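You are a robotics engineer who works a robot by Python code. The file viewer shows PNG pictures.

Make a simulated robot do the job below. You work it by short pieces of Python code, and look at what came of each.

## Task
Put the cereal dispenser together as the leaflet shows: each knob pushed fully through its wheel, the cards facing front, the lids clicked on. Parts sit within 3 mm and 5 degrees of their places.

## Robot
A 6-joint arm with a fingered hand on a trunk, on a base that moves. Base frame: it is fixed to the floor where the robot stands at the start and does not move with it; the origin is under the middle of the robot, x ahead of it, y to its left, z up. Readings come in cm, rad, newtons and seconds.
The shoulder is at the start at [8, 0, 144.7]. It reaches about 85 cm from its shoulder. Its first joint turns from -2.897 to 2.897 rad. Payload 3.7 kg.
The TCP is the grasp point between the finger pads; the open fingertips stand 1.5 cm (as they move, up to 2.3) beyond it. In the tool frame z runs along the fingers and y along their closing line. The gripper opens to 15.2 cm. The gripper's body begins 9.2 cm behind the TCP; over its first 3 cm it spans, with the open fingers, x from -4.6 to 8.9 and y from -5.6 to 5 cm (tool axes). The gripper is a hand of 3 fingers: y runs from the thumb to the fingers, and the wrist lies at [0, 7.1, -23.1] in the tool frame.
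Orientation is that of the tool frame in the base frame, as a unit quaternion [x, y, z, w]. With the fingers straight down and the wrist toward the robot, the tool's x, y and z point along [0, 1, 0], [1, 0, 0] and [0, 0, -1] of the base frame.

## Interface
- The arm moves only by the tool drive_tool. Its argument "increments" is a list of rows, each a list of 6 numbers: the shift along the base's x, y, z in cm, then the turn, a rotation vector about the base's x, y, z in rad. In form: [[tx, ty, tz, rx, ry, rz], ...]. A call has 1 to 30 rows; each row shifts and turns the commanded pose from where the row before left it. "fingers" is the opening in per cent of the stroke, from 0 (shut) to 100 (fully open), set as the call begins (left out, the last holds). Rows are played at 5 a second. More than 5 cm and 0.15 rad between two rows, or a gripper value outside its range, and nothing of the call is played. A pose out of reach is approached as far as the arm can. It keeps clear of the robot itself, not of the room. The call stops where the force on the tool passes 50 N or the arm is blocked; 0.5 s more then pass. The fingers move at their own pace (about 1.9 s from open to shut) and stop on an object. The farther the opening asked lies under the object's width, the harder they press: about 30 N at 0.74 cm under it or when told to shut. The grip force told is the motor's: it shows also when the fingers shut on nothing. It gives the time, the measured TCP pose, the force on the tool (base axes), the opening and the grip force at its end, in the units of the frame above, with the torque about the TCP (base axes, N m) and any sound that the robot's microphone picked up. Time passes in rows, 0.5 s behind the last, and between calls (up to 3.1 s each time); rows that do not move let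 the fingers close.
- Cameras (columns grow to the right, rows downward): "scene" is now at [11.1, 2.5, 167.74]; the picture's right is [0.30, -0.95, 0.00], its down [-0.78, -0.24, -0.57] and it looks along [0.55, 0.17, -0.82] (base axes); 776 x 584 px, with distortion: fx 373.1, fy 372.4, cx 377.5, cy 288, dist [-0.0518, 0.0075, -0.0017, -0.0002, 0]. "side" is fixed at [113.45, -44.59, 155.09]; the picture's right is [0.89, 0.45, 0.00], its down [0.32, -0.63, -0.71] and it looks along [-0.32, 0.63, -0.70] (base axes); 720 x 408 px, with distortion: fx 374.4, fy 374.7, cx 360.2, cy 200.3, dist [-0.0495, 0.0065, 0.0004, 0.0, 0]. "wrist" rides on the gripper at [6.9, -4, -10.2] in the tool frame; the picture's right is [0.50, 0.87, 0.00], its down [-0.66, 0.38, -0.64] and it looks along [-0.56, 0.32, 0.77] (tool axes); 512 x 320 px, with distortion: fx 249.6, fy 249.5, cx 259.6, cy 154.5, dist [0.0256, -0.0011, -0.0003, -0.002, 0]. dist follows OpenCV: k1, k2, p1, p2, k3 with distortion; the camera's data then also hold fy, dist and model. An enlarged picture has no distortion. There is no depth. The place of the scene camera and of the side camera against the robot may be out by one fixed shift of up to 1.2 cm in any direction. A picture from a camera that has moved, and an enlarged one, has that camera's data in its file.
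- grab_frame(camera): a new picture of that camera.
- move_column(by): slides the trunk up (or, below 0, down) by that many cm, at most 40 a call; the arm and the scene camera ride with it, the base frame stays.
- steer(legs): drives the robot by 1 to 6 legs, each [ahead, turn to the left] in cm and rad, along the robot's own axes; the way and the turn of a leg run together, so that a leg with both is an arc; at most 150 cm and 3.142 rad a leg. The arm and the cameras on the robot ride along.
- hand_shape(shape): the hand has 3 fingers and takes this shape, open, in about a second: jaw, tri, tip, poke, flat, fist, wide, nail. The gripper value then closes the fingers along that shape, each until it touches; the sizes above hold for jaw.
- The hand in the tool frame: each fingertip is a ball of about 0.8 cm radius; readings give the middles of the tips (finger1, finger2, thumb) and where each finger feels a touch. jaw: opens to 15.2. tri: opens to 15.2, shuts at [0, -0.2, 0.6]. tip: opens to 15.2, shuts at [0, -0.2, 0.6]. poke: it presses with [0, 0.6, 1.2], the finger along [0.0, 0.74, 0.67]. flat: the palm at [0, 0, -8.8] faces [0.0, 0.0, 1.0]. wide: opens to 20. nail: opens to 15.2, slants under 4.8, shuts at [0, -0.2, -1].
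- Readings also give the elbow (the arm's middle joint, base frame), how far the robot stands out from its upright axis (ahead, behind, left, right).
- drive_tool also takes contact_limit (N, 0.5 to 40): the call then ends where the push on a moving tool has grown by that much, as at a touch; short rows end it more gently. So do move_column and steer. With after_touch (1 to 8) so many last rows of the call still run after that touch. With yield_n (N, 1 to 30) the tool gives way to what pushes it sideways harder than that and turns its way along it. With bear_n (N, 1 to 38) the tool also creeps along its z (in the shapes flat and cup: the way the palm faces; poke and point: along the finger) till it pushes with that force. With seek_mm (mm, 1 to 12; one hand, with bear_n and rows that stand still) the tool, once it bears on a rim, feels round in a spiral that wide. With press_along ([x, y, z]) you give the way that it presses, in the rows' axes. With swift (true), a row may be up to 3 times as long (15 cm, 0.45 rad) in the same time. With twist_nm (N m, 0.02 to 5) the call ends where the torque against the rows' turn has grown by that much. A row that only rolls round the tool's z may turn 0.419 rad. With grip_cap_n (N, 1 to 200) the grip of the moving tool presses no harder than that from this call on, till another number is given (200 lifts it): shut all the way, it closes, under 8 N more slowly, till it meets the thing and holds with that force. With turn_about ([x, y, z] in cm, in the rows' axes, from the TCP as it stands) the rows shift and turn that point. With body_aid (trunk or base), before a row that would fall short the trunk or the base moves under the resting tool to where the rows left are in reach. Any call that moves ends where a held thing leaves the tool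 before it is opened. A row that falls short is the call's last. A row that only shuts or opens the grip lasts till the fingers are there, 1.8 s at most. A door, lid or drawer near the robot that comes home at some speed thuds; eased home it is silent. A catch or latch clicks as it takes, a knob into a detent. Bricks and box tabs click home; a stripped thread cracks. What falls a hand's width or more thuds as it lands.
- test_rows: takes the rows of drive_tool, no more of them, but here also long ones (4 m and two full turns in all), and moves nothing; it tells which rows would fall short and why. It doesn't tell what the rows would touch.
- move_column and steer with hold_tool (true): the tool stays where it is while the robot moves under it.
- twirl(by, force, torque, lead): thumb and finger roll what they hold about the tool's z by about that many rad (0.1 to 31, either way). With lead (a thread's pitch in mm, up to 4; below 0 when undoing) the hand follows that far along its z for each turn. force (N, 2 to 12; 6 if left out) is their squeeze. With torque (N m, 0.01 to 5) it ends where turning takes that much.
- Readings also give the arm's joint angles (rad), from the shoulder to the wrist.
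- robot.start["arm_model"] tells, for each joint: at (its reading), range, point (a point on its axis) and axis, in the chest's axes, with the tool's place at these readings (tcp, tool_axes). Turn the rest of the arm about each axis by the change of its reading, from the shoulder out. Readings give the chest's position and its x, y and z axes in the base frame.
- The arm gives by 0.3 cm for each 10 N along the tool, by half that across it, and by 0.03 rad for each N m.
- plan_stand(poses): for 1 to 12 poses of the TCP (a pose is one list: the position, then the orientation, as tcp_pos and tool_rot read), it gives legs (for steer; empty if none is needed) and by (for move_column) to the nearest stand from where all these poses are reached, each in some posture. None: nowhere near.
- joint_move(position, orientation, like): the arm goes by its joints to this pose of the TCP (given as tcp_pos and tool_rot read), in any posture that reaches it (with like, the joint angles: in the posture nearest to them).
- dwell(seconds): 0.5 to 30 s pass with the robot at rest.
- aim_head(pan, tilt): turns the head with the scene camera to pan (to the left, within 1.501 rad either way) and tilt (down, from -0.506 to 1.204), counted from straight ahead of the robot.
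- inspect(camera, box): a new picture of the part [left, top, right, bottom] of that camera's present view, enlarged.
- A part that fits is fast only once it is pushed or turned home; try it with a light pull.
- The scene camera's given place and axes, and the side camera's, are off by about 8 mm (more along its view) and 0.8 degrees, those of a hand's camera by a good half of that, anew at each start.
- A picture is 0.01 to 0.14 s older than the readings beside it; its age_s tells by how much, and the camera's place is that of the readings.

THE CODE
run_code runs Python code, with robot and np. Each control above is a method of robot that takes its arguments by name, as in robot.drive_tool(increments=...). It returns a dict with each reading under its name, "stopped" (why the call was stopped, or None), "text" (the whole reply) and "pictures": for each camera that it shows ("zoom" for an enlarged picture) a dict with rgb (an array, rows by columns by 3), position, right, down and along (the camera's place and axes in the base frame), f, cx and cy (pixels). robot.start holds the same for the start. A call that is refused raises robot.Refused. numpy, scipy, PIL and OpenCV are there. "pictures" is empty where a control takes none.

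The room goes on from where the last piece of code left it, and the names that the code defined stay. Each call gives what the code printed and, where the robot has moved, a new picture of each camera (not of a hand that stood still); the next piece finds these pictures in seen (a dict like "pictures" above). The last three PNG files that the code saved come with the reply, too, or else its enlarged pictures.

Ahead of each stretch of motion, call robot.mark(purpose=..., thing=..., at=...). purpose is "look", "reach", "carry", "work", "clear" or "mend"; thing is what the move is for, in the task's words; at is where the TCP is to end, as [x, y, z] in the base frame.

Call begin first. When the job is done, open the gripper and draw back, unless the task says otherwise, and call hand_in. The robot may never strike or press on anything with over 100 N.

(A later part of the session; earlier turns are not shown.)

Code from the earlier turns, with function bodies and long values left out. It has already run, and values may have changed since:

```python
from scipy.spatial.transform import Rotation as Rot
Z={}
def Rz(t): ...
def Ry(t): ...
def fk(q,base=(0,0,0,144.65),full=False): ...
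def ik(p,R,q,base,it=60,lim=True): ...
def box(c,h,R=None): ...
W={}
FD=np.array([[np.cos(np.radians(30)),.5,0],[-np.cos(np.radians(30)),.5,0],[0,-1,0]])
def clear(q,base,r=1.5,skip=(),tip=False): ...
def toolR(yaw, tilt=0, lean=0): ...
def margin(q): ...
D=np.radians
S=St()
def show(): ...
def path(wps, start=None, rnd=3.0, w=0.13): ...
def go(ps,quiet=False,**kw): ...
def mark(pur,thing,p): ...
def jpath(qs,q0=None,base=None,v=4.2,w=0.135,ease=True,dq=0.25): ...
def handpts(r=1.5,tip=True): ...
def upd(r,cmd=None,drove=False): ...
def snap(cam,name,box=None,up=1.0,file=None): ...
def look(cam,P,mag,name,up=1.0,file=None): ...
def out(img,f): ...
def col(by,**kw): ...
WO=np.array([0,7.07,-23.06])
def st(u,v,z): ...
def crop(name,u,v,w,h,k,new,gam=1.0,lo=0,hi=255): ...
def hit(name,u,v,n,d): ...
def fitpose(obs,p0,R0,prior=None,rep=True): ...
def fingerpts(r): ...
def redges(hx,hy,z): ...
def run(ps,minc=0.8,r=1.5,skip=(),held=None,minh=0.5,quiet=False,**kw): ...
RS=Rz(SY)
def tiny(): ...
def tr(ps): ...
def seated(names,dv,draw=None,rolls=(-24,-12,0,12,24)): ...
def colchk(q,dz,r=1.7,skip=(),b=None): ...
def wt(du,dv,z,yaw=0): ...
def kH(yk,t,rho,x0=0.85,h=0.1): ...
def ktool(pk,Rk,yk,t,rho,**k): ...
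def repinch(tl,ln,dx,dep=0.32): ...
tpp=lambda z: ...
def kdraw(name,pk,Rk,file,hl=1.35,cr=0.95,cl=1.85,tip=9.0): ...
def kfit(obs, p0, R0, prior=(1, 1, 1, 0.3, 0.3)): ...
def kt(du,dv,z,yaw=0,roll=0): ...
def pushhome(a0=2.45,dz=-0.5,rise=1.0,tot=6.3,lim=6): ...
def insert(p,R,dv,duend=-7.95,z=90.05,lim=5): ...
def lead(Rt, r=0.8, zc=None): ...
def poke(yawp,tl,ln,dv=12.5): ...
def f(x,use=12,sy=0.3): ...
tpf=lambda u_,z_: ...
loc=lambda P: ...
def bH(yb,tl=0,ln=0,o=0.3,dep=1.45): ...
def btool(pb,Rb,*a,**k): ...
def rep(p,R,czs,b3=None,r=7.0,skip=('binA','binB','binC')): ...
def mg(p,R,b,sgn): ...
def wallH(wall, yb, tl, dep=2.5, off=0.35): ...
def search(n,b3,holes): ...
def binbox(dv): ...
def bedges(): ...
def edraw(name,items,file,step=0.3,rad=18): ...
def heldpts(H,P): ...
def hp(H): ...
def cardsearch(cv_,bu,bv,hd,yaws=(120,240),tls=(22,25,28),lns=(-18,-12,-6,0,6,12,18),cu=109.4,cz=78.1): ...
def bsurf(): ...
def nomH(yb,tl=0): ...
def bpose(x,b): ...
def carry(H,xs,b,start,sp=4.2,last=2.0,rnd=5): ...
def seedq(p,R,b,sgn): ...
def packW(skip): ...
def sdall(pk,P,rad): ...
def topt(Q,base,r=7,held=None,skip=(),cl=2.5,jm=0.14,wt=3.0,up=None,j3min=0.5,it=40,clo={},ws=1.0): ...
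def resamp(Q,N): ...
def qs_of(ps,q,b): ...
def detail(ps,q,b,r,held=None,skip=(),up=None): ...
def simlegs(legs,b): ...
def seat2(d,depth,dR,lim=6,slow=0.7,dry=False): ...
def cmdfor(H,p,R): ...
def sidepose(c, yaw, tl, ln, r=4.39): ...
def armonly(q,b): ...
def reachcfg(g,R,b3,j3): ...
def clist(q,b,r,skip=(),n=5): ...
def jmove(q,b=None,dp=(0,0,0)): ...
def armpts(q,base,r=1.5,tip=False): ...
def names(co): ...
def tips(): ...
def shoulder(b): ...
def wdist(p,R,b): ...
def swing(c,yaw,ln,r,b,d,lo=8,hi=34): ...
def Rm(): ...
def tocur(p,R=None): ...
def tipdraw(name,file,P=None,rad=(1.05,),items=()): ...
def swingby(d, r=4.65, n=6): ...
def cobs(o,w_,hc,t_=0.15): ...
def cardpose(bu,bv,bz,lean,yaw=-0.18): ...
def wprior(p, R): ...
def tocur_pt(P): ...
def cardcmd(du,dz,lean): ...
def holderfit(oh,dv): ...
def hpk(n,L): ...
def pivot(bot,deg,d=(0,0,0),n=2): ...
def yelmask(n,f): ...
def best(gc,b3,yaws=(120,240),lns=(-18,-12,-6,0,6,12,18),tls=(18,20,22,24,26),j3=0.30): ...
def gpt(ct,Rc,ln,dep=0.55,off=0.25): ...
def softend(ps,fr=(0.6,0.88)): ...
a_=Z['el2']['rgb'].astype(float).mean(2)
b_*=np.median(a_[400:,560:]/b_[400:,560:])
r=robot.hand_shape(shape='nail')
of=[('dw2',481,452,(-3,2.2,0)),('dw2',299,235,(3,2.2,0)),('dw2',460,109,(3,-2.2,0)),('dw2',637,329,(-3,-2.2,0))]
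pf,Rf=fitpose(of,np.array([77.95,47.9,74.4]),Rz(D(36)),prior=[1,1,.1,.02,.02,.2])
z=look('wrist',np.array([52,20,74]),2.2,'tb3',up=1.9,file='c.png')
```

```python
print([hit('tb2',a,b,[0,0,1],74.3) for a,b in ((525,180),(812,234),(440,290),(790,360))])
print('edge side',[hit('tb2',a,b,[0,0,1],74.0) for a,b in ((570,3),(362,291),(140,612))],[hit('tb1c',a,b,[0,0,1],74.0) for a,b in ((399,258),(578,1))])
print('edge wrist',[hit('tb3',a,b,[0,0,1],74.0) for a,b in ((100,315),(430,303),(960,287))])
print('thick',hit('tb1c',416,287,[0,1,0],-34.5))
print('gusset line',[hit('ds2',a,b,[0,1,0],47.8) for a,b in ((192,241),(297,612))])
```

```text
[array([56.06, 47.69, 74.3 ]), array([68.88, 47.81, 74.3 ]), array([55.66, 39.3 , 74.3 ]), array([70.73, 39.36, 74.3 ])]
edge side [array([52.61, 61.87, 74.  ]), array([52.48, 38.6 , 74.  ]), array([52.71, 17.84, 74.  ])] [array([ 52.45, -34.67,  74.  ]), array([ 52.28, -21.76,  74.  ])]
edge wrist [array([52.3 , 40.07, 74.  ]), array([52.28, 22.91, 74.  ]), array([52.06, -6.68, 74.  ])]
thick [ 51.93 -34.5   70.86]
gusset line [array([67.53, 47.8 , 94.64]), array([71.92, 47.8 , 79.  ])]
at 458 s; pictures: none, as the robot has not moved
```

```python
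Rg_=Ry(D(-15.7)); W['gus1']=box(np.array([70.38,47.75,84.65])+Rg_@[-2.0,0,0],[2.0,0.2,10.75],Rg_)
W['gus2']=box(np.array([70.38,73.2,84.65])+Rg_@[-2.0,0,0],[2.0,0.2,10.75],Rg_)
W['leafback']=box([65.5,60.5,81],[4,12.9,7]); W['foot']=box([64.85,60.4,74.15],[9.45,21.05,0.15])
cf=np.array([77.9,47.63,74.5])
def dragpose(c,az,tl,yaw,r=1.7,ln=0):
    R=Rz(D(az))@toolR(D(yaw),D(tl),D(ln)); T_=np.array([d*r+[0,0,.6] for d in FD])@R.T; o=np.argsort(T_[:,2])
    m=T_[o[:2]].mean(0) if T_[o[1],2]-T_[o[0],2]<0.2 else T_[o[0]]
    return np.array(c,float)+[0,0,0.85]-m,R
cs=[cf,cf+[-2.2,-2,0],cf+[-4.4,-4.2,0],cf+[-6,-8,0],cf+[-7.5,-12.5,0]]
res=[]
for yaw in (180,300,240):
  for az in (40,55,70,85,100):
    for tl in (25,35,45):
      for ch in (115,122,129,136,143):
        b=S.base[:3]+(ch,); p,R=dragpose(cf,az,tl,yaw)
        if wdist(p,R,b)>60: continue
        for sgn in (1,-1):
            q,ok=seedq(p,R,b,sgn)
            if not ok or q[5]*sgn<0 or margin(q)<0.1: continue
            w=(99,'');mm=9
            for c in cs:
                q,ok=ik(*dragpose(c,az,tl,yaw),q,b); mm=min(mm,margin(q) if ok else -1); w=min(w,clist(q,b,1.7,skip=('table','foot'),n=1)[0][::-1])
            if mm>0.1: res.append((w[0],yaw,az,tl,ch,sgn,w[1],round(mm,2),np.round(q,2)))
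res.sort(key=lambda x:-x[0])
for x in res[:25]: print(x)
print(len(res))
```

```text
(-0.4, 180, 70, 25, 136, 1, 'shelf', 0.19, array([ 0.77,  0.26,  1.06,  1.03, -1.82,  1.16]))
(-0.6, 180, 55, 35, 122, 1, 'shelf', 0.12, array([ 0.89,  0.11,  1.7 ,  1.37, -1.89,  1.74]))
(-0.6, 180, 55, 35, 129, 1, 'shelf', 0.18, array([ 0.89,  0.12,  1.42,  1.29, -1.82,  1.47]))
(-0.6, 180, 55, 35, 136, 1, 'shelf', 0.28, array([ 0.89,  0.19,  1.04,  1.23, -1.73,  1.17]))
(-0.7, 180, 55, 25, 122, 1, 'shelf', 0.13, array([ 0.8 ,  0.11,  1.82,  1.21, -1.88,  1.83]))
(-0.7, 180, 55, 25, 129, 1, 'shelf', 0.23, array([ 0.8 ,  0.09,  1.57,  1.14, -1.77,  1.58]))
(-0.7, 180, 55, 25, 136, 1, 'shelf', 0.35, array([ 0.8 ,  0.13,  1.25,  1.11, -1.65,  1.32]))
(-0.7, 180, 55, 25, 143, 1, 'shelf', 0.52, array([ 0.8 ,  0.27,  0.74,  1.11, -1.48,  0.99]))
(-0.7, 180, 55, 45, 129, 1, 'plate', 0.12, array([ 0.96,  0.17,  1.22,  1.42, -1.89,  1.35]))
(-0.7, 180, 55, 45, 136, 1, 'plate', 0.2, array([ 0.96,  0.32,  0.68,  1.31, -1.81,  0.96]))
(-1.0, 180, 70, 35, 136, 1, 'shelf', 0.14, array([ 0.84,  0.38,  0.74,  1.11, -1.87,  0.99]))
(-1.0, 240, 40, 25, 143, 1, 'leaf', 0.32, array([ 0.71,  0.32,  0.74,  0.78, -1.69,  0.38]))
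(-1.2, 180, 40, 35, 115, 1, 'gus1', 0.28, array([ 0.91,  0.03,  2.08,  1.36, -1.73,  2.08]))
(-1.2, 180, 40, 35, 122, 1, 'gus1', 0.34, array([ 0.91, -0.03,  1.86,  1.33, -1.67,  1.82]))
(-1.2, 180, 40, 35, 129, 1, 'gus1', 0.4, array([ 0.91, -0.03,  1.59,  1.31, -1.6 ,  1.56]))
(-1.2, 180, 40, 35, 136, 1, 'gus1', 0.48, array([ 0.91,  0.03,  1.25,  1.31, -1.53,  1.28]))
(-1.2, 180, 40, 35, 143, 1, 'gus1', 0.57, array([ 0.91,  0.21,  0.68,  1.35, -1.43,  0.9 ]))
(-1.2, 180, 40, 45, 115, 1, 'gus1', 0.29, array([ 1.  , -0.  ,  1.97,  1.54, -1.71,  1.96]))
(-1.2, 180, 40, 45, 122, 1, 'gus1', 0.31, array([ 1.  , -0.03,  1.73,  1.5 , -1.7 ,  1.69]))
(-1.2, 180, 40, 45, 129, 1, 'gus1', 0.33, array([ 1.  , -0.  ,  1.43,  1.47, -1.68,  1.42]))
(-1.2, 180, 40, 45, 136, 1, 'gus1', 0.37, array([ 1.  ,  0.1 ,  1.01,  1.44, -1.64,  1.1 ]))
(-1.9, 180, 40, 25, 143, 1, 'leaf', 0.69, array([ 0.81,  0.11,  0.98,  1.21, -1.31,  1.15]))
(-2.1, 180, 40, 25, 136, 1, 'leaf', 0.57, array([ 0.81,  0.  ,  1.41,  1.15, -1.44,  1.45]))
(-2.1, 300, 40, 35, 143, -1, 'leafback', 0.32, array([ 0.66,  0.3 ,  0.84,  0.3 , -1.69, -0.54]))
(-2.2, 180, 40, 25, 129, 1, 'leaf', 0.45, array([ 0.81, -0.03,  1.71,  1.13, -1.55,  1.7 ]))
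29
at 458 s; pictures: none, as the robot has not moved
```

```python
import time
ea=np.array([np.cos(D(37.7)),np.sin(D(37.7)),0]); eb=np.array([-ea[1],ea[0],0])
pkD=packW(('table','foot'))
def handclear(p,R,r,pk=pkD):
    H_,hr=handpts(r,True); d=sdall(pk,p+H_@R.T,hr); i=d.argmin(); return d[i],pk[0][i]
t0=time.time(); cand=[]
offs=[np.array(o) for o in ([0,0,0],[-2.2,-2,0],[-4.4,-4.2,0],[-6,-8,0])]
for r_ in (0.9,):
  for yaw in range(0,360,15):
    for az in range(0,150,10):
      for tl in (10,20,30,40,50):
        for co in ((0,0),(-1,0),(-1,-0.8),(0,-0.8)):
            c=cf+co[0]*ea+co[1]*eb; p,R=dragpose(c,az,tl,yaw,r_)
            w=handclear(p,R,r_)
            if w[0]<0.8: continue
            w=min([w]+[handclear(p+o,R,r_) for o in offs[1:]])
            if w[0]>0.8: cand.append((w[0],yaw,az,tl,co,r_,p,R))
print(len(cand),time.time()-t0)
res=[]
for w0,yaw,az,tl,co,r_,p,R in cand:
    if co!=(-1,-0.8) and co!=(0,0): continue
    for ch in (125,134,142):
        b=S.base[:3]+(ch,)
        if wdist(p,R,b)>60.2: continue
        for sgn in (1,-1):
            q,ok=seedq(p,R,b,sgn)
            if not ok or margin(q)<0.1 or q[4]>0: continue
            w=(99,'');mm=9
            for o in offs:
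                q,ok=ik(p+o,R,q,b); mm=min(mm,margin(q) if ok else -1); w=min(w,clist(q,b,r_,skip=('table','foot'),n=1)[0][::-1])
            if mm>0.1: res.append((w[0],yaw,az,tl,co,ch,w[1],round(mm,2),np.round(q,2)))
            break
res.sort(key=lambda x:-x[0])
for x in res[:30]: print(x)
print(len(res),time.time()-t0)
```

```text
19 11.306868553161621
(0.2, 105, 60, 40, (-1, -0.8), 142, 'leaf', 0.77, array([ 0.75,  0.04,  1.05,  1.3 , -0.88,  2.13]))
(-0.3, 105, 60, 40, (-1, -0.8), 134, 'leaf', 0.21, array([ 0.75, -0.07,  1.52,  1.06, -1.01,  2.53]))
2 12.24653697013855
at 458 s; pictures: none, as the robot has not moved
```

```python
for c in sorted(cand,key=lambda x:-x[0]): print(np.round(c[0],2),c[1:5])
from scipy.optimize import minimize
def tipon(c,R,r):
    T_=np.array([d*r+[0,0,.6] for d in FD])@R.T; w=np.exp(-(T_[:,2]-T_[:,2].min())/0.08); m=(T_*w[:,None]).sum(0)/w.sum(); m[2]=T_[:,2].min()
    return np.array(c,float)+[0,0,0.85]-m
def softmin(d,k=0.15): m=d.min(); return m-k*np.log(np.exp(-(d-m)/k).sum())
def evalpose(x,c,b3,q0,r=0.9,rep=False):
    R=Rz(x[0])@toolR(x[1],x[2],0); b=tuple(b3)+(x[3]*30,); p=tipon(c,R,r)
    q,ok=ik(p,R,q0,b,30); P,rad=armpts(q,b,r,True); d=sdall(pkD,P,rad)
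    if rep: return q,ok,b,p,R,clist(q,b,r,skip=('table','foot'),n=3)
    pe,Re=fk(q,b)
    return -softmin(d)+10*max(0,0.15-margin(q))+10*max(0,0.6-q[2])+2*np.linalg.norm(pe-p)+20*Rot.from_matrix(Re@R.T).magnitude()+max(0,b[3]-147.3)+10*max(0,abs(x[2])-0.95)
def optpose(c,b3,az,yaw,tl,ch,sgn,r=0.9):
    R=Rz(D(az))@toolR(D(yaw),D(tl),0); q0,ok=seedq(tipon(c,R,r),R,tuple(b3)+(ch,),sgn)
    x0=np.array([D(az),D(yaw),D(tl),ch/30]); s=minimize(evalpose,x0,args=(c,b3,q0,r),method='Nelder-Mead',options=dict(maxfev=260,initial_simplex=np.vstack([x0,x0+np.eye(4)*0.15]),xatol=0.01,fatol=0.02))
    o=evalpose(s.x,c,b3,q0,r,True); print('az %.0f yaw %.0f tilt %.0f chest %.1f'%(*np.degrees(s.x[:3]),s.x[3]*30),np.round(o[0],2),o[1],o[5]); return s.x,o
c0=cf-1.0*ea-0.5*eb
t0=time.time()
for seed in ((60,105,40,142,1),(60,180,30,136,1),(60,160,40,136,1),(80,130,30,140,1),(0,0,0,135,1),(-90,300,20,135,1),(180,90,15,135,1)):
    optpose(c0,S.base[:3],*seed)
print(time.time()-t0)
```

```text
1.04 (90, 80, 30, (-1, 0))
0.91 (225, 60, 30, (-1, -0.8))
0.91 (225, 70, 50, (-1, 0))
0.91 (345, 70, 50, (-1, 0))
0.91 (225, 50, 40, (0, 0))
0.89 (225, 50, 50, (0, -0.8))
0.88 (210, 80, 30, (-1, 0))
0.87 (225, 40, 50, (0, -0.8))
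0.87 (210, 80, 40, (-1, 0))
0.87 (90, 80, 40, (-1, 0))
0.86 (105, 60, 40, (-1, -0.8))
0.86 (225, 60, 40, (-1, -0.8))
0.85 (225, 60, 20, (-1, -0.8))
0.83 (105, 60, 50, (-1, 0))
0.83 (225, 60, 50, (-1, 0))
0.83 (210, 60, 30, (0, 0))
0.83 (225, 50, 40, (0, -0.8))
0.8 (225, 60, 50, (-1, -0.8))
0.8 (210, 70, 30, (-1, 0))
az 56 yaw 103 tilt 51 chest 135.2 [ 0.45 -0.05  1.32  1.33 -0.65  2.52] True [('leaf', 1.4), ('plate', 1.5), ('tray', 1.6)]
az 48 yaw 224 tilt 30 chest 140.9 [ 0.42  0.33  0.71  1.1  -1.5   0.62] True [('plate', 1.9), ('gus1', 2.3), ('leaf', 2.3)]
az 48 yaw 225 tilt 40 chest 125.4 [ 0.5   0.14  1.52  1.28 -1.83  1.09] True [('plate', 1.8), ('gus1', 2.1), ('leafback', 2.5)]
az 91 yaw 116 tilt 27 chest 143.1 [ 0.36  0.33  0.69  1.2  -0.96  1.78] True [('plate', 0.3), ('shelf', 0.4), ('leaf', 0.7)]
az -3 yaw 5 tilt 8 chest 140.8 [-0.03  0.56  0.6  -0.02 -1.72 -0.01] True [('leaf', 0.4), ('gus1', 0.4), ('leafback', 0.5)]
az -80 yaw 294 tilt 27 chest 135.5 [-0.22  0.08  1.48 -0.17 -0.94  2.67] True [('leaf', -3.3), ('gus1', 1.0), ('plate', 1.7)]
az 184 yaw 102 tilt 0 chest 142.1 [ 0.15  0.5   0.6   0.63 -1.46  0.96] True [('leaf', -0.9), ('HL', -0.8), ('BL', -0.6)]
5.884068727493286
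at 458 s; pictures: none, as the robot has not moved
```

```python
def allik(p,R,b,n=24,seed=0):
    rs=np.random.RandomState(seed); o=[]
    az=np.arctan2((p+R@WO)[1]-b[1],(p+R@WO)[0]-b[0])-b[2]
    for k in range(n):
        q0=np.array([-az,0.3,1.5,rs.uniform(-2.6,2.6),rs.uniform(-1.8,0.8),rs.uniform(-2.8,2.8)])
        q,ok=ik(p,R,q0,b,50)
        if ok and not any(np.abs(q-x).max()<.08 for x in o): o.append(q)
    return o
t0=time.time()
for vc in (-10,5,18):
  for yaw in (120,240):
    g,R=sidepose([51.4,vc,74.17],yaw,112,0)
    for ch in (75,90,105):
        b=S.base[:3]+(ch,)
        if wdist(g,R,b)>60: continue
        for q in allik(g,R,b,10):
            P_=fk(q,b,True)[2]
            print(vc,yaw,ch,np.round(q,2),'m %.2f'%margin(q),'elbow',np.round(P_[2]),'wrist',np.round(P_[4]),clist(q,b,4.7,n=2))
print(time.time()-t0)
```

```text
-10 120 75 [ 1.71  0.72  1.31 -1.12  0.82 -0.07] m 0.14 elbow [35. 21. 52.] wrist [32. -4. 60.] [('table', 0.1), ('L1', 6.0)]
-10 120 90 [ 1.71  0.69  0.8   2.33 -1.14  2.53] m 0.47 elbow [35. 22. 66.] wrist [32. -4. 60.] [('table', 0.1), ('L1', 6.0)]
5 120 75 [ 1.77  0.33  2.03 -1.42  0.77  0.4 ] m 0.19 elbow [36. 32. 44.] wrist [32. 11. 60.] [('table', 0.1), ('L1', 6.9)]
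5 120 75 [ 1.77  0.33  2.03  1.72 -0.77 -2.74] m 0.26 elbow [36. 32. 44.] wrist [32. 11. 60.] [('table', 0.1), ('L1', 6.9)]
5 120 90 [ 1.77  0.17  1.66  2.16 -0.97  2.88] m 0.13 elbow [37. 37. 57.] wrist [32. 11. 60.] [('table', 0.1), ('L1', 6.9)]
5 120 105 [ 1.77  0.26  0.93  2.37 -1.39  2.35] m 0.49 elbow [36. 34. 73.] wrist [32. 11. 60.] [('table', 0.1), ('L1', 6.9)]
5 240 75 [ 1.72  0.64  1.47  2.59 -1.82  1.13] m 0.19 elbow [35. 23. 50.] wrist [32. -1. 60.] [('table', 0.1), ('L1', 6.9)]
18 120 75 [ 1.88  0.03  2.48 -1.49  0.82  0.62] m 0.08 elbow [37. 42. 41.] wrist [32. 24. 60.] [('table', 0.1), ('leaf', 12.3)]
18 120 75 [ 1.88  0.03  2.48  1.65 -0.82 -2.53] m 0.08 elbow [37. 42. 41.] wrist [32. 24. 60.] [('table', 0.1), ('leaf', 12.3)]
18 120 90 [ 1.88 -0.2   2.06  2.13 -1.04  2.99] m 0.02 elbow [39. 49. 56.] wrist [32. 24. 60.] [('table', 0.1), ('leaf', 11.8)]
18 120 105 [ 1.88 -0.14  1.43  2.31 -1.39  2.5 ] m 0.50 elbow [39. 47. 71.] wrist [32. 24. 60.] [('table', 0.1), ('leaf', 10.5)]
18 240 75 [ 1.78  0.31  2.06  2.65 -1.61  1.3 ] m 0.21 elbow [36. 32. 44.] wrist [32. 12. 60.] [('table', 0.1), ('leaf', 12.3)]
3.0611627101898193
at 458 s; pictures: none, as the robot has not moved
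```

```python
c0=cf+0.6*ea-0.3*eb; c0[2]=74.45
offs=[np.array(o,float) for o in ([0,0,0],[-1.2,-0.95,0.05],[-3.0,-2.7,0.1],[-4.6,-4.5,0.15],[-6.2,-8,0.15],[-8,-13,-0.1])]
best_=[]
for ch in (128,132,136,140):
  for az in (42,48,54):
    for yaw in (216,224,232):
      for tl in (24,30):
        b=S.base[:3]+(ch,); R=Rz(D(az))@toolR(D(yaw),D(tl),0); p=tipon(c0,R,0.85)
        q,ok=ik(p,R,[0.45,0.25,1.1,1.15,-1.65,0.8],b); 
        if not ok or q[2]<0.65: continue
        w=(99,'');mm=9
        for o in offs:
            q2,ok=ik(p+o,R,q,b); mm=min(mm,margin(q2) if ok else -1); w=min(w,clist(q2,b,0.85,skip=('table','foot'),n=1)[0][::-1])
        if mm>0.12: best_.append((w,ch,az,yaw,tl,round(mm,2),np.round(q,2)))
best_.sort(key=lambda x:-x[0][0])
for x in best_[:14]: print(x)
```

```text
((0.8, 'gus1'), 140, 48, 224, 30, 0.21, array([ 0.37,  0.33,  0.76,  1.11, -1.49,  0.68]))
((0.7, 'plate'), 140, 42, 216, 30, 0.29, array([ 0.38,  0.23,  0.9 ,  1.21, -1.36,  0.85]))
((0.7, 'leaf'), 140, 42, 224, 30, 0.24, array([ 0.37,  0.26,  0.88,  1.15, -1.42,  0.76]))
((0.7, 'plate'), 140, 48, 216, 30, 0.25, array([ 0.38,  0.3 ,  0.79,  1.17, -1.44,  0.78]))
((0.6, 'leaf'), 136, 42, 216, 30, 0.18, array([ 0.38,  0.16,  1.18,  1.17, -1.44,  1.04]))
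((0.4, 'leaf'), 136, 42, 224, 30, 0.12, array([ 0.37,  0.18,  1.16,  1.13, -1.51,  0.95]))
((0.4, 'gus1'), 140, 42, 232, 30, 0.21, array([ 0.36,  0.28,  0.86,  1.08, -1.48,  0.67]))
((0.4, 'gus1'), 140, 48, 232, 30, 0.18, array([ 0.36,  0.35,  0.74,  1.04, -1.54,  0.58]))
((0.0, 'leaf'), 140, 54, 216, 24, 0.22, array([ 0.33,  0.36,  0.77,  1.05, -1.48,  0.84]))
((-0.2, 'leaf'), 140, 48, 216, 24, 0.26, array([ 0.33,  0.29,  0.88,  1.08, -1.41,  0.92]))
((-0.2, 'leaf'), 140, 54, 224, 24, 0.19, array([ 0.32,  0.39,  0.72,  0.99, -1.53,  0.73]))
((-0.3, 'leaf'), 140, 48, 224, 24, 0.22, array([ 0.32,  0.32,  0.84,  1.03, -1.47,  0.82]))
((-0.4, 'leaf'), 136, 48, 216, 24, 0.14, array([ 0.33,  0.22,  1.15,  1.06, -1.51,  1.1 ]))
((-0.4, 'leaf'), 140, 42, 216, 24, 0.31, array([ 0.33,  0.23,  0.97,  1.11, -1.34,  1.  ]))
at 458 s; pictures: none, as the robot has not moved
```

```python
def evalp2(x,c,b,q0,xp,r=0.85,rep=False,wp=1.0):
    R=Rz(x[0])@toolR(x[1],x[2],0); p=tipon(c,R,r)
    q,ok=ik(p,R,q0,b,30); P,rad=armpts(q,b,r,True); d=sdall(pkD,P,rad)
    if rep: return q,ok,p,R,clist(q,b,r,skip=('table','foot'),n=3)
    pe,Re=fk(q,b)
    return -min(softmin(d),2.6)+10*max(0,0.15-margin(q))+10*max(0,0.65-q[2])+2*np.linalg.norm(pe-p)+20*Rot.from_matrix(Re@R.T).magnitude()+30*max(0,abs(x[2])-D(34))+wp*np.sum((x-xp)**2)*4
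offs=[np.array(o,float) for o in ([0,0,0],[-1.2,-0.95,0.05],[-3.0,-2.8,0.1],[-4.7,-4.8,0.15],[-5.4,-8,0.15],[-7,-13,-0.1])]
for ch in (137,141):
    b=S.base[:3]+(ch,); x=np.array([D(46),D(224),D(32)]); q=np.array([0.37,0.3,0.85,1.11,-1.49,0.7])
    for k,o in enumerate(offs):
        s=minimize(evalp2,x,args=(c0+o,b,q,x.copy(),0.85,False,0.2 if k==0 else 1.0),method='Nelder-Mead',options=dict(maxfev=150,initial_simplex=np.vstack([x,x+np.eye(3)*0.08]),xatol=0.004,fatol=0.01))
        x=s.x; q,ok,p,R,cl=evalp2(x,c0+o,b,q,x,rep=True); print(ch,o,np.round(np.degrees(x)),np.round(q,2),ok,cl)
```

```text
137 [0. 0. 0.] [ 56. 213.  34.] [ 0.42  0.34  0.81  1.18 -1.61  0.78] True [('leaf', 2.1), ('plate', 2.2), ('shelf', 2.4)]
137 [-1.2  -0.95  0.05] [ 56. 217.  32.] [ 0.43  0.31  0.9   1.11 -1.66  0.78] True [('plate', 1.9), ('gus1', 2.3), ('leaf', 2.4)]
137 [-3.  -2.8  0.1] [ 60. 223.  26.] [ 0.43  0.3   0.99  0.95 -1.78  0.77] True [('plate', 1.2), ('gus1', 1.4), ('leaf', 2.7)]
137 [-4.7  -4.8   0.15] [ 60. 223.  31.] [ 0.55  0.3   0.93  0.97 -1.86  0.64] True [('plate', 1.0), ('gus1', 1.2), ('tray', 1.8)]
137 [-5.4  -8.    0.15] [ 50. 227.  34.] [ 0.67  0.26  0.96  1.   -1.86  0.58] True [('plate', 1.6), ('tray', 2.3), ('leaf', 2.8)]
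137 [ -7.  -13.   -0.1] [ 44. 224.  32.] [ 0.8   0.27  0.96  0.98 -1.86  0.63] True [('plate', 2.8), ('tray', 3.9), ('leaf', 5.1)]
141 [0. 0. 0.] [ 45. 220.  34.] [ 0.41  0.33  0.65  1.23 -1.42  0.6 ] True [('leaf', 1.7), ('gus1', 1.8), ('leafback', 2.3)]
141 [-1.2  -0.95  0.05] [ 49. 223.  31.] [ 0.42  0.35  0.67  1.1  -1.51  0.59] True [('plate', 2.0), ('gus1', 2.1), ('leaf', 2.4)]
141 [-3.  -2.8  0.1] [ 51. 228.  25.] [ 0.42  0.31  0.82  0.94 -1.6   0.65] True [('plate', 1.2), ('gus1', 1.4), ('leafback', 2.1)]
141 [-4.7  -4.8   0.15] [ 52. 227.  33.] [ 0.57  0.35  0.65  0.98 -1.68  0.43] True [('plate', 1.0), ('gus1', 1.1), ('leaf', 1.7)]
141 [-5.4  -8.    0.15] [ 48. 229.  33.] [ 0.66  0.36  0.65  0.94 -1.71  0.39] True [('plate', 1.7), ('tray', 2.3), ('leaf', 2.5)]
141 [ -7.  -13.   -0.1] [ 45. 229.  28.] [ 0.76  0.39  0.65  0.85 -1.73  0.42] True [('plate', 2.7), ('tray', 3.8), ('leaf', 4.7)]
at 458 s; pictures: none, as the robot has not moved
```

```python
CH=138.0; bD=S.base[:3]+(CH,)
RD=lambda az,yaw,tl: Rz(D(az))@toolR(D(yaw),D(tl),0)
ORI=[(54,215,33),(54,217,32),(56,222,29),(56,224,31),(52,226,32),(46,225,31)]
q=np.array([0.42,0.34,0.8,1.18,-1.6,0.78]); WP=[]
for o,x in zip(offs,ORI):
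    R=RD(*x); p=tipon(c0+o,R,0.85); q,ok=ik(p,R,q,bD); WP.append((p,R,q)); print(p,np.round(q,2),ok,clist(q,bD,0.85,skip=('table','foot'),n=3))
# way in: above the slide path
pin,Rin=WP[5][0]+[-0.5,0,4.0],WP[5][1]; qin,ok=ik(pin,Rin,WP[5][2],bD); print(pin,qin,ok,colchk(qin,S.base[3]-CH,r=0.85,b=bD))
q0,ok=ik(S.cp,S.cR,S.q,S.base)
Qo=topt(resamp([q0,qin],10),S.base,r=5.0,cl=3.0,j3min=0.6)
ps1=jpath(list(Qo[1:]),v=3.5,dq=0.22); print(len(ps1)); detail(ps1,S.q,S.base,8.4); print(tr(ps1))
psin=path([(WP[4][0]+[0.3,0,2.6],WP[4][1],2.5),(WP[3][0]+[0.3,0,2.0],WP[3][1],2.0),(WP[2][0]+[0.2,0,1.6],WP[2][1],1.5),(WP[0][0]+[0,0,1.0],WP[0][1],1.2)],start=(pin,Rin),rnd=1.0)
detail(psin,qin,bD,0.85,skip=('table','foot'))
```

```text
[79.03 47.81 76.22] [ 0.41  0.34  0.78  1.17 -1.57  0.75] True [('leaf', 1.8), ('plate', 2.3), ('gus1', 2.3)]
[77.83 46.89 76.27] [ 0.44  0.3   0.86  1.12 -1.62  0.75] True [('plate', 1.9), ('gus1', 2.2), ('leaf', 2.5)]
[76.01 45.16 76.32] [ 0.47  0.29  0.92  1.01 -1.72  0.72] True [('plate', 1.0), ('gus1', 1.5), ('tray', 2.3)]
[74.27 43.15 76.39] [ 0.55  0.29  0.92  0.98 -1.8   0.62] True [('plate', 1.0), ('gus1', 1.1), ('tray', 1.9)]
[73.55 39.93 76.4 ] [ 0.65  0.3   0.89  0.96 -1.83  0.56] True [('plate', 1.6), ('tray', 2.2), ('leaf', 2.9)]
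[71.99 34.89 76.14] [ 0.79  0.31  0.86  0.94 -1.84  0.55] True [('plate', 2.7), ('tray', 3.9), ('leaf', 5.1)]
[71.49 34.89 80.14] [ 0.8   0.23  1.15  0.99 -1.97  0.73] True (1.66, 'leaf', np.float64(9.2))
9
[ 76.8  31.5 110.5] yaw 245 tilt 30 m 0.20 j3 2.14  (2.48, 'BL') 
[ 76.1  31.7 107.2] yaw 245 tilt 29 m 0.23 j3 2.05  (1.59, 'BM') 
[ 75.6  31.9 103.8] yaw 247 tilt 29 m 0.26 j3 1.95  (1.92, 'BM') 
[ 75.2  32.2 100.5] yaw 249 tilt 29 m 0.27 j3 1.83  (0.87, 'HM') 
[74.8 32.6 97.1] yaw 252 tilt 29 m 0.27 j3 1.69  (1.56, 'HM') 
[74.2 33.1 93.8] yaw 257 tilt 30 m 0.24 j3 1.53  (1.87, 'leaf') 
[73.3 33.8 91.3] yaw 265 tilt 30 m 0.16 j3 1.36  (1.38, 'leaf') 
[72.2 34.5 89.8] yaw 272 tilt 30 m 0.08 j3 1.22  (0.65, 'leaf') 
[71.5 34.9 89.3] yaw 275 tilt 31 m 0.04 j3 1.15  (0.23, 'leaf') 
every row is in reach
[72.  36.  79.9] yaw 277 tilt 31 m 0.05 j3 1.14  (3.34, 'leaf') 
[73.  38.2 79.4] yaw 280 tilt 32 m 0.08 j3 1.10  (2.44, 'leaf') 
[73.9 40.4 78.9] yaw 283 tilt 32 m 0.11 j3 1.06  (2.03, 'leaf') 
[74.4 42.3 78.6] yaw 284 tilt 31 m 0.14 j3 1.05  (1.49, 'leaf') 
[75.1 43.8 78.2] yaw 284 tilt 30 m 0.18 j3 1.04  (1.4, 'gus1') 
[76.  44.9 78. ] yaw 282 tilt 29 m 0.23 j3 1.03  (1.87, 'plate') 
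[76.9 45.8 77.8] yaw 280 tilt 30 m 0.29 j3 0.99  (2.2, 'plate') 
[77.7 46.6 77.5] yaw 278 tilt 31 m 0.34 j3 0.95  (2.16, 'plate') 
[78.6 47.4 77.3] yaw 275 tilt 32 m 0.39 j3 0.90  (2.17, 'leaf') 
[79.  47.8 77.2] yaw 274 tilt 33 m 0.41 j3 0.87  (1.88, 'leaf')
at 458 s; pictures: scene, wrist, side
```

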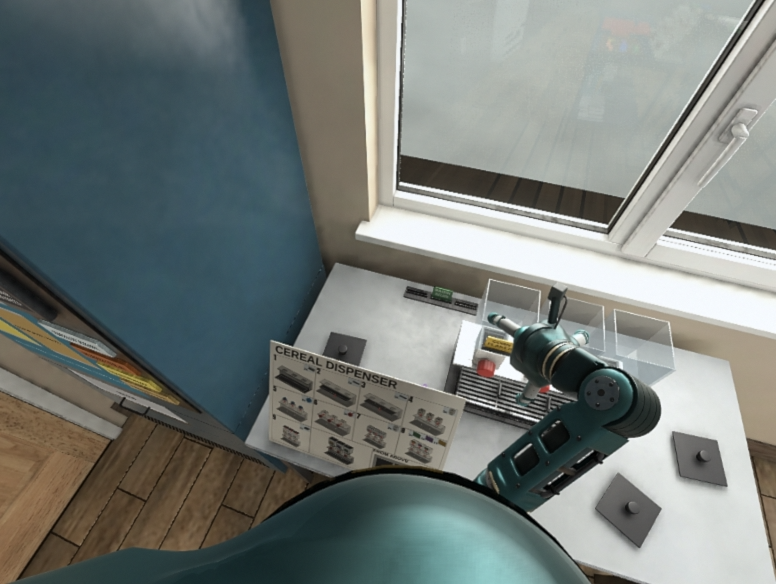

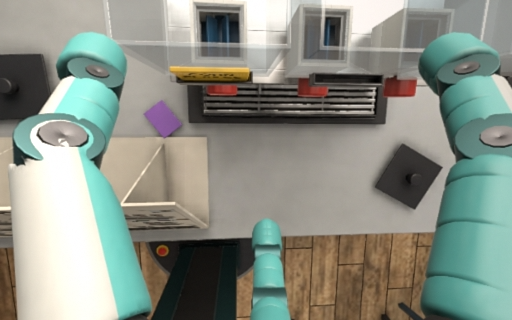

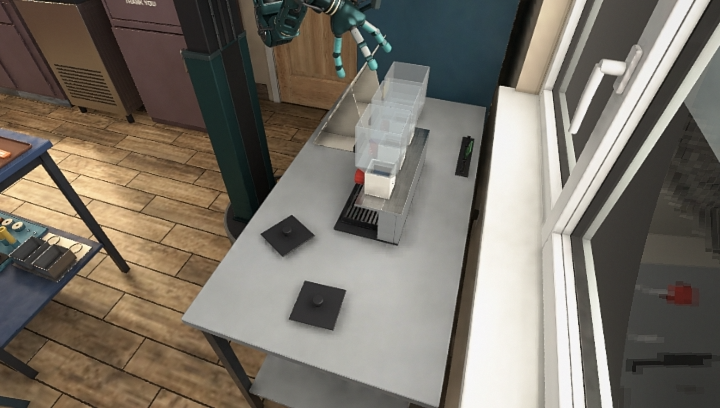

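```python
pin,Rin=np.array([72.3,31.0,80.6]),RD(34,222,28); qin,ok=ik(pin,Rin,WP[5][2],bD); cc=colchk(qin,S.base[3]-CH,r=0.85,b=bD); print(qin,ok,cc)
Qo=topt(resamp([q0,qin],10),S.base,r=6.5,cl=3.0,j3min=0.6)
ps1=jpath(list(Qo[1:]),v=2.4,dq=0.2); print(len(ps1))
q=S.q.copy(); worst=9
for k,(p,R) in enumerate(ps1):
    q,ok=ik(p,R,q,S.base); rr=max(0.85,8.4-0.55*max(0,k-1)); c=clear(q,S.base,rr,(),True); worst=min(worst,c[0]); print(np.round(p,1),round(rr,1),round(margin(q),2),c)
if worst>1.8 and cc[0]>2:
    r=robot.hand_shape(shape='jaw'); upd(r,(S.cp,S.cR))
    r=run(ps1,minc=1.0,r=5,fingers=0,grip_cap_n=15)
    if not r['stopped']: col(CH-S.base[3]); print(clist(S.q,S.base,0.85))
```

```text
[ 0.86  0.21  1.22  1.03 -1.84  0.91] True (4.68, 'table', np.float64(0.0))
11
[ 76.8  31.3 111.1] 8.4 0.18 (2.9, 'BL')
[ 75.9  31.  109. ] 8.4 0.17 (2.32, 'BM')
[ 75.2  30.8 106.8] 7.9 0.16 (2.51, 'BM')
[ 74.6  30.7 104.6] 7.3 0.15 (3.2, 'BM')
[ 74.1  30.6 102.4] 6.8 0.15 (3.0, 'HM')
[ 73.7  30.5 100.1] 6.2 0.14 (3.13, 'HM')
[73.4 30.5 97.8] 5.7 0.14 (3.9, 'HM')
[73.1 30.6 95.5] 5.1 0.14 (3.59, 'leaf')
[72.9 30.7 93.2] 4.5 0.15 (3.68, 'leaf')
[72.5 30.9 90.9] 4.0 0.16 (4.08, 'leaf')
[72.3 31.  89.8] 3.5 0.16 (4.31, 'leaf')
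 rows 11 bad [] margin 0.14 jump 0.13 clear (3.45, 'BM', 1)  q [ 0.86  0.21  1.22  1.03 -1.84  0.91]
stop: None | p [72.31 30.99 89.87] ang [259.51  22.96  16.6 ] F [ 0.61  0.   -0.8 ] M [0.01 0.02 0.02] w 9.11 g 0.1 
   q [ 0.86  0.22  1.23  1.03 -1.85  0.91] base [ 30.42  45.69   0.01 147.2 ] cmd [72.3  31.   89.81]
   fingertips: [[4.63, 2.64, 0.62], [-4.2, 2.42, 0.57], [0.0, -5.62, 0.61]] | joints allow a turn about the tool's z of: [1.92, -0.349]
stop: None | p [72.32 31.02 80.66] ang [259.5   22.89  16.58] F [-0.02 -0.1   0.9 ] M [-0.01 -0.01  0.04] w 3.57 g 0.0 
   q [ 0.86  0.22  1.22  1.03 -1.84  0.91] base [ 30.42  45.69   0.01 138.07] cmd [72.3  31.   80.61]
   fingertips: [[2.28, 1.29, 0.55], [-2.15, 1.29, 0.61], [-0.04, -2.67, 0.62]]
[('table', 4.7), ('plate', 5.2), ('tray', 5.4), ('Kl', 5.6), ('BL', 6.4)]
at 463 s; pictures: scene, wrist, side
```

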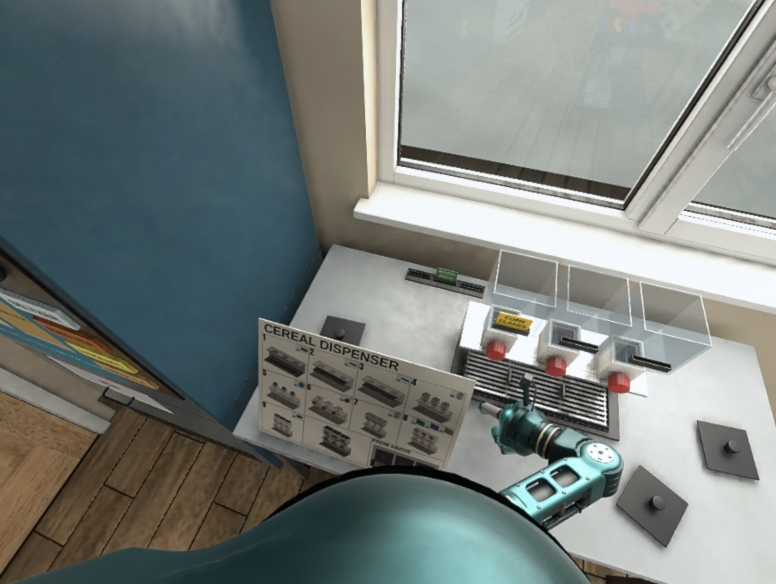

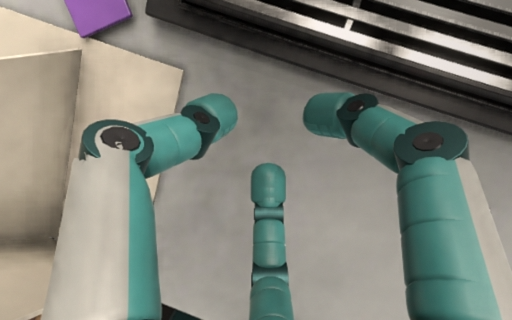

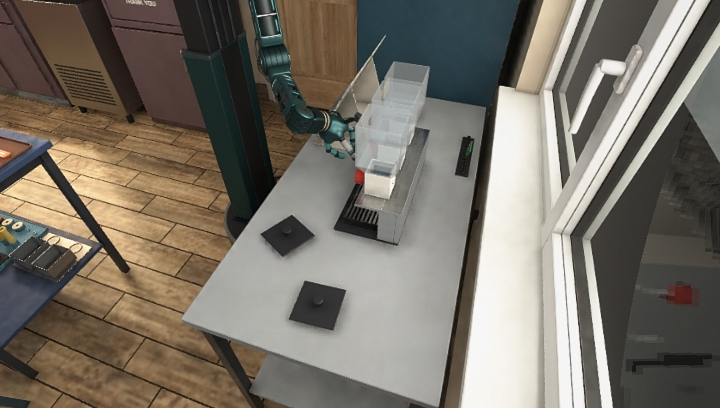

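```python
z=snap('wrist','fw1',[40,0,200,100],2.0,'a.png')
Eflat=redges(3,2.2,0)
edraw('fw1',[(Eflat,np.array([77.9,47.63,74.48]),Rz(D(37.7))@Ry(D(2.9)),(255,255,0)),([([74.3,39.37,74.3],[74.3,55,74.3]),([73.3,47.75,74.3],[65,47.75,74.3]),([77.17,42.6,74],[77.17,35,74]),([77.17,42.6,74],[82,42.6,74])],np.zeros(3),np.eye(3),(0,255,0))],'b.png');
```

```text
at 464 s; pictures: a.png, b.png
```

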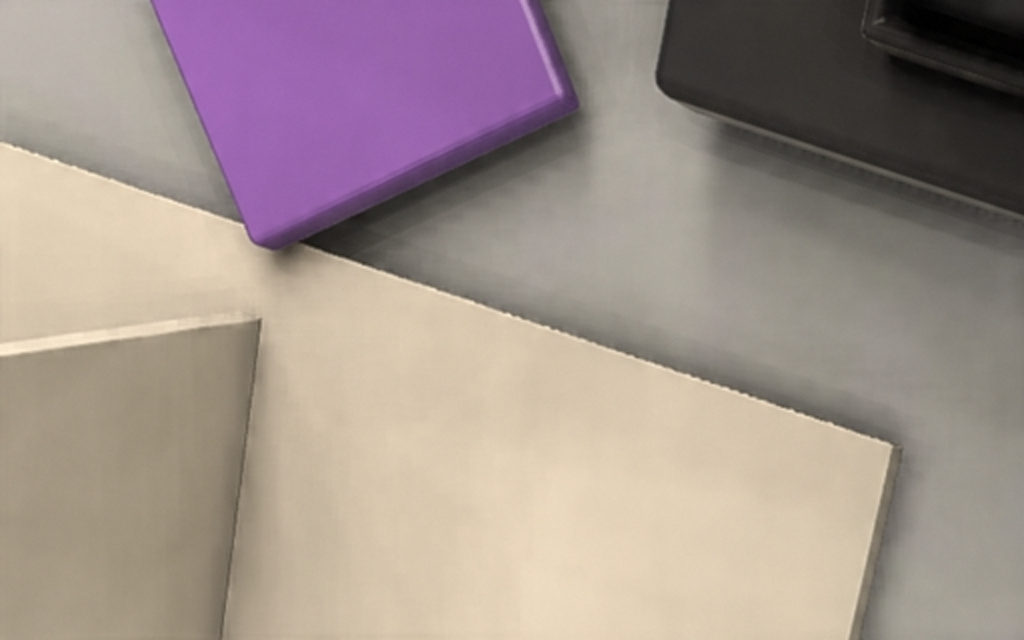

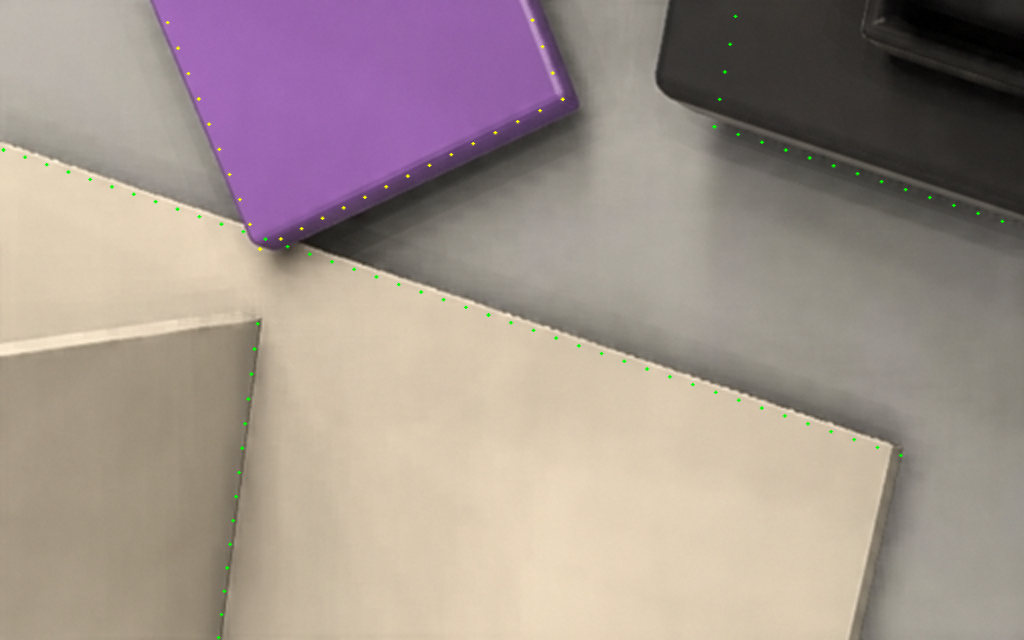

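```python
psin=path([(WP[4][0]+[0.2,0,2.8],RD(49,226,31),2.2),(WP[3][0]+[0.4,0,2.2],WP[3][1],1.8),(WP[2][0]+[0.2,0,1.7],WP[2][1],1.5),(WP[0][0]+[0,0,1.0],WP[0][1],1.1)],rnd=1.0)
detail(psin,S.q,S.base,0.85,skip=('table','foot'))
r=run(psin,minc=1.3,r=0.85,skip=('table','foot'),fingers=0,grip_cap_n=200)
print(tips())
z=snap('wrist','fw2',[100,20,420,220],1.8); tipdraw('fw2','a.png',rad=(0.8,),items=[(Eflat,np.array([77.9,47.63,74.48]),Rz(D(37.7))@Ry(D(2.9)),(255,255,0))])
z=look('side',np.array([76,44,82]),4,'fs2',up=1.5,file='b.png')
```

```text
[72.5 32.  80.4] yaw 262 tilt 28 m 0.16 j3 1.22  (4.92, 'plate') 
[72.8 34.1 80.1] yaw 266 tilt 29 m 0.15 j3 1.20  (4.44, 'plate') 
[73.1 36.1 79.8] yaw 271 tilt 30 m 0.14 j3 1.18  (3.35, 'leaf') 
[73.5 38.1 79.5] yaw 275 tilt 30 m 0.13 j3 1.16  (2.45, 'leaf') 
[73.8 40.1 79.2] yaw 280 tilt 31 m 0.13 j3 1.13  (1.67, 'leaf') 
[74.3 41.7 78.9] yaw 282 tilt 31 m 0.14 j3 1.09  (1.34, 'leaf') 
[74.8 43.2 78.5] yaw 284 tilt 31 m 0.16 j3 1.04  (1.55, 'leaf') 
[75.6 44.4 78.2] yaw 283 tilt 30 m 0.21 j3 1.04  (1.64, 'gus1') 
[76.4 45.3 78. ] yaw 281 tilt 29 m 0.26 j3 1.01  (2.06, 'plate') 
[77.2 46.1 77.7] yaw 279 tilt 30 m 0.30 j3 0.98  (2.23, 'plate') 
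[77.9 46.8 77.5] yaw 277 tilt 31 m 0.35 j3 0.93  (2.2, 'plate') 
[78.7 47.5 77.3] yaw 275 tilt 32 m 0.39 j3 0.89  (2.14, 'leaf') 
[79.  47.8 77.2] yaw 274 tilt 33 m 0.42 j3 0.87  (1.88, 'leaf') 
 rows 13 bad [] margin 0.13 jump 0.05 clear (1.34, 'leaf', 5)  q [ 0.41  0.31  0.87  1.17 -1.59  0.8 ]
stop: None | p [79.09 47.86 77.3 ] ang [273.78  18.31  27.65] F [-0.59  0.1  -0.7 ] M [-0.01  0.01 -0.01] w 0.02 g 30.2 
   q [ 0.41  0.32  0.87  1.16 -1.59  0.81] base [ 30.42  45.69   0.01 138.07] cmd [79.03 47.81 77.22]
   fingertips: [[0.49, 0.26, 0.5], [-0.49, 0.29, 0.46], [-0.04, -0.57, 0.59]] | joints allow a turn about the tool's z of: [1.745, -4.189]
[[79.73 47.8  76.92]
 [78.79 47.84 76.63]
 [79.2  48.63 77.05]]
at 467 s; pictures: scene, wrist, side, a.png, b.png
```

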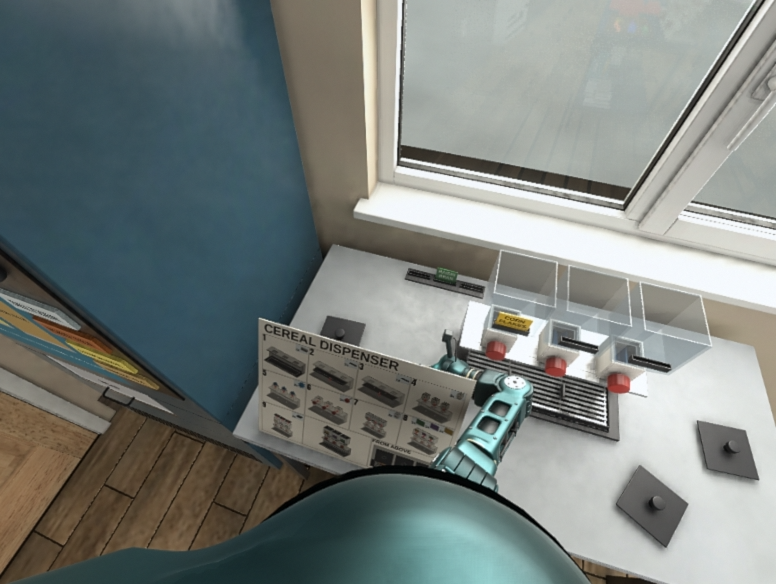

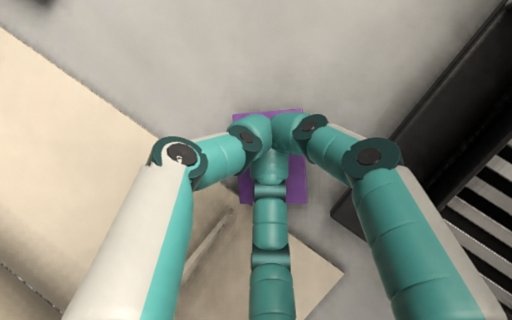

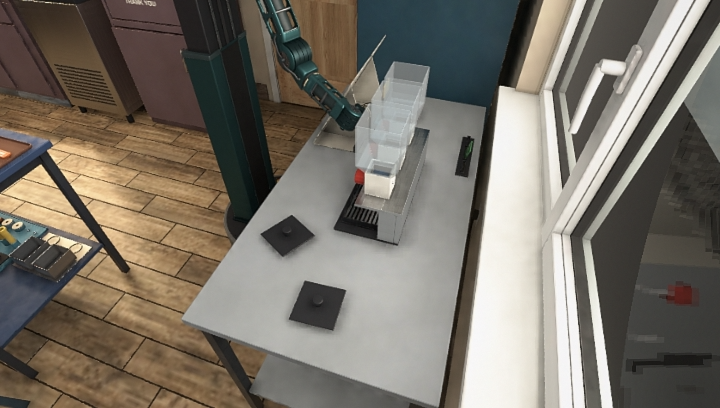

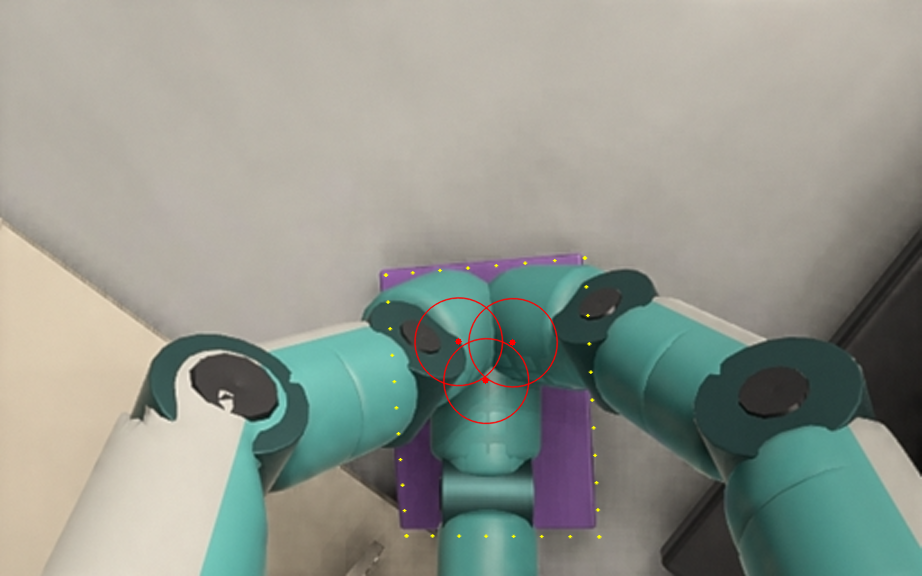

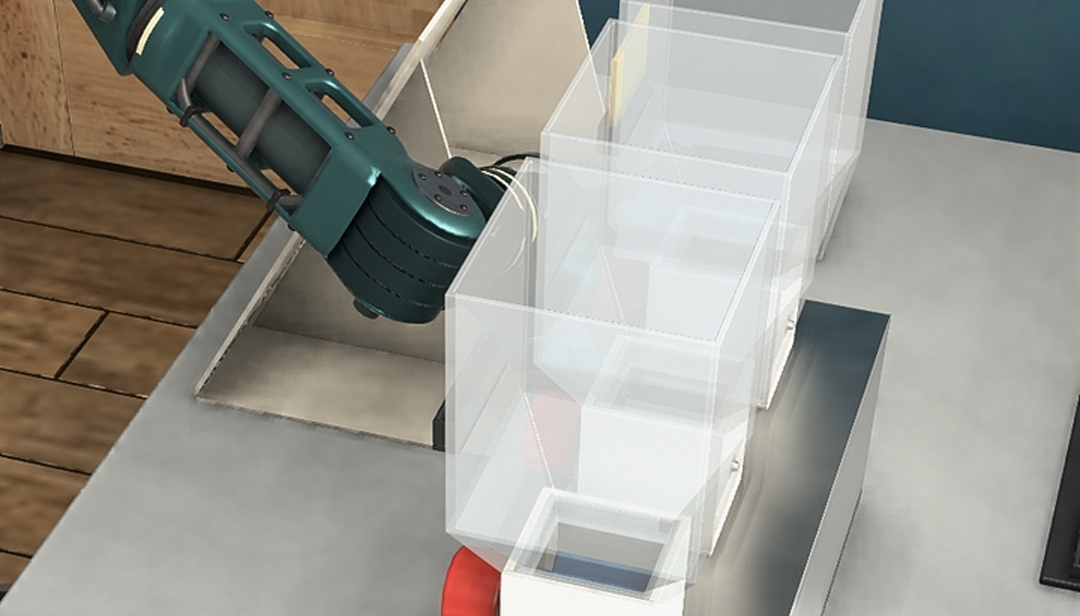

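```python
ps=[(S.cp+[0,0,-z_],S.cR) for z_ in (0.45,0.85,1.05,1.2,1.32,1.44,1.56,1.68)]
r=go(ps,contact_limit=2.0)
print(tips())
z=snap('wrist','fw3',[100,20,420,220],1.8); tipdraw('fw3','a.png',rad=(0.8,),items=[(Eflat,np.array([77.9,47.63,74.48]),Rz(D(37.7))@Ry(D(2.9)),(255,255,0))])
```

```text
stop: stopped in row 5: the force on the tool changed by as much as was asked; the commanded pose now lies on the row's line, as far along as the tool got | p [79.14 47.76 76.12] ang [273.81  18.36  27.64] F [ 0.96 -0.97  0.7 ] M [-0.01  0.03 -0.03] w 0.02 g 30.0 
   q [ 0.41  0.35  0.76  1.16 -1.57  0.74] base [ 30.42  45.69   0.01 138.05] cmd [79.14 47.76 76.12]
   fingertips: [[0.49, 0.26, 0.5], [-0.49, 0.29, 0.46], [-0.04, -0.57, 0.59]] | joints allow a turn about the tool's z of: [1.745, -4.189] | stopped in row 5: the force on the tool changed by as much as was asked; the commanded pose now lies on the row's line, as far along as the tool got
[[79.78 47.7  75.73]
 [78.84 47.74 75.45]
 [79.25 48.53 75.86]]
at 469 s; pictures: scene, wrist, side, a.png
```

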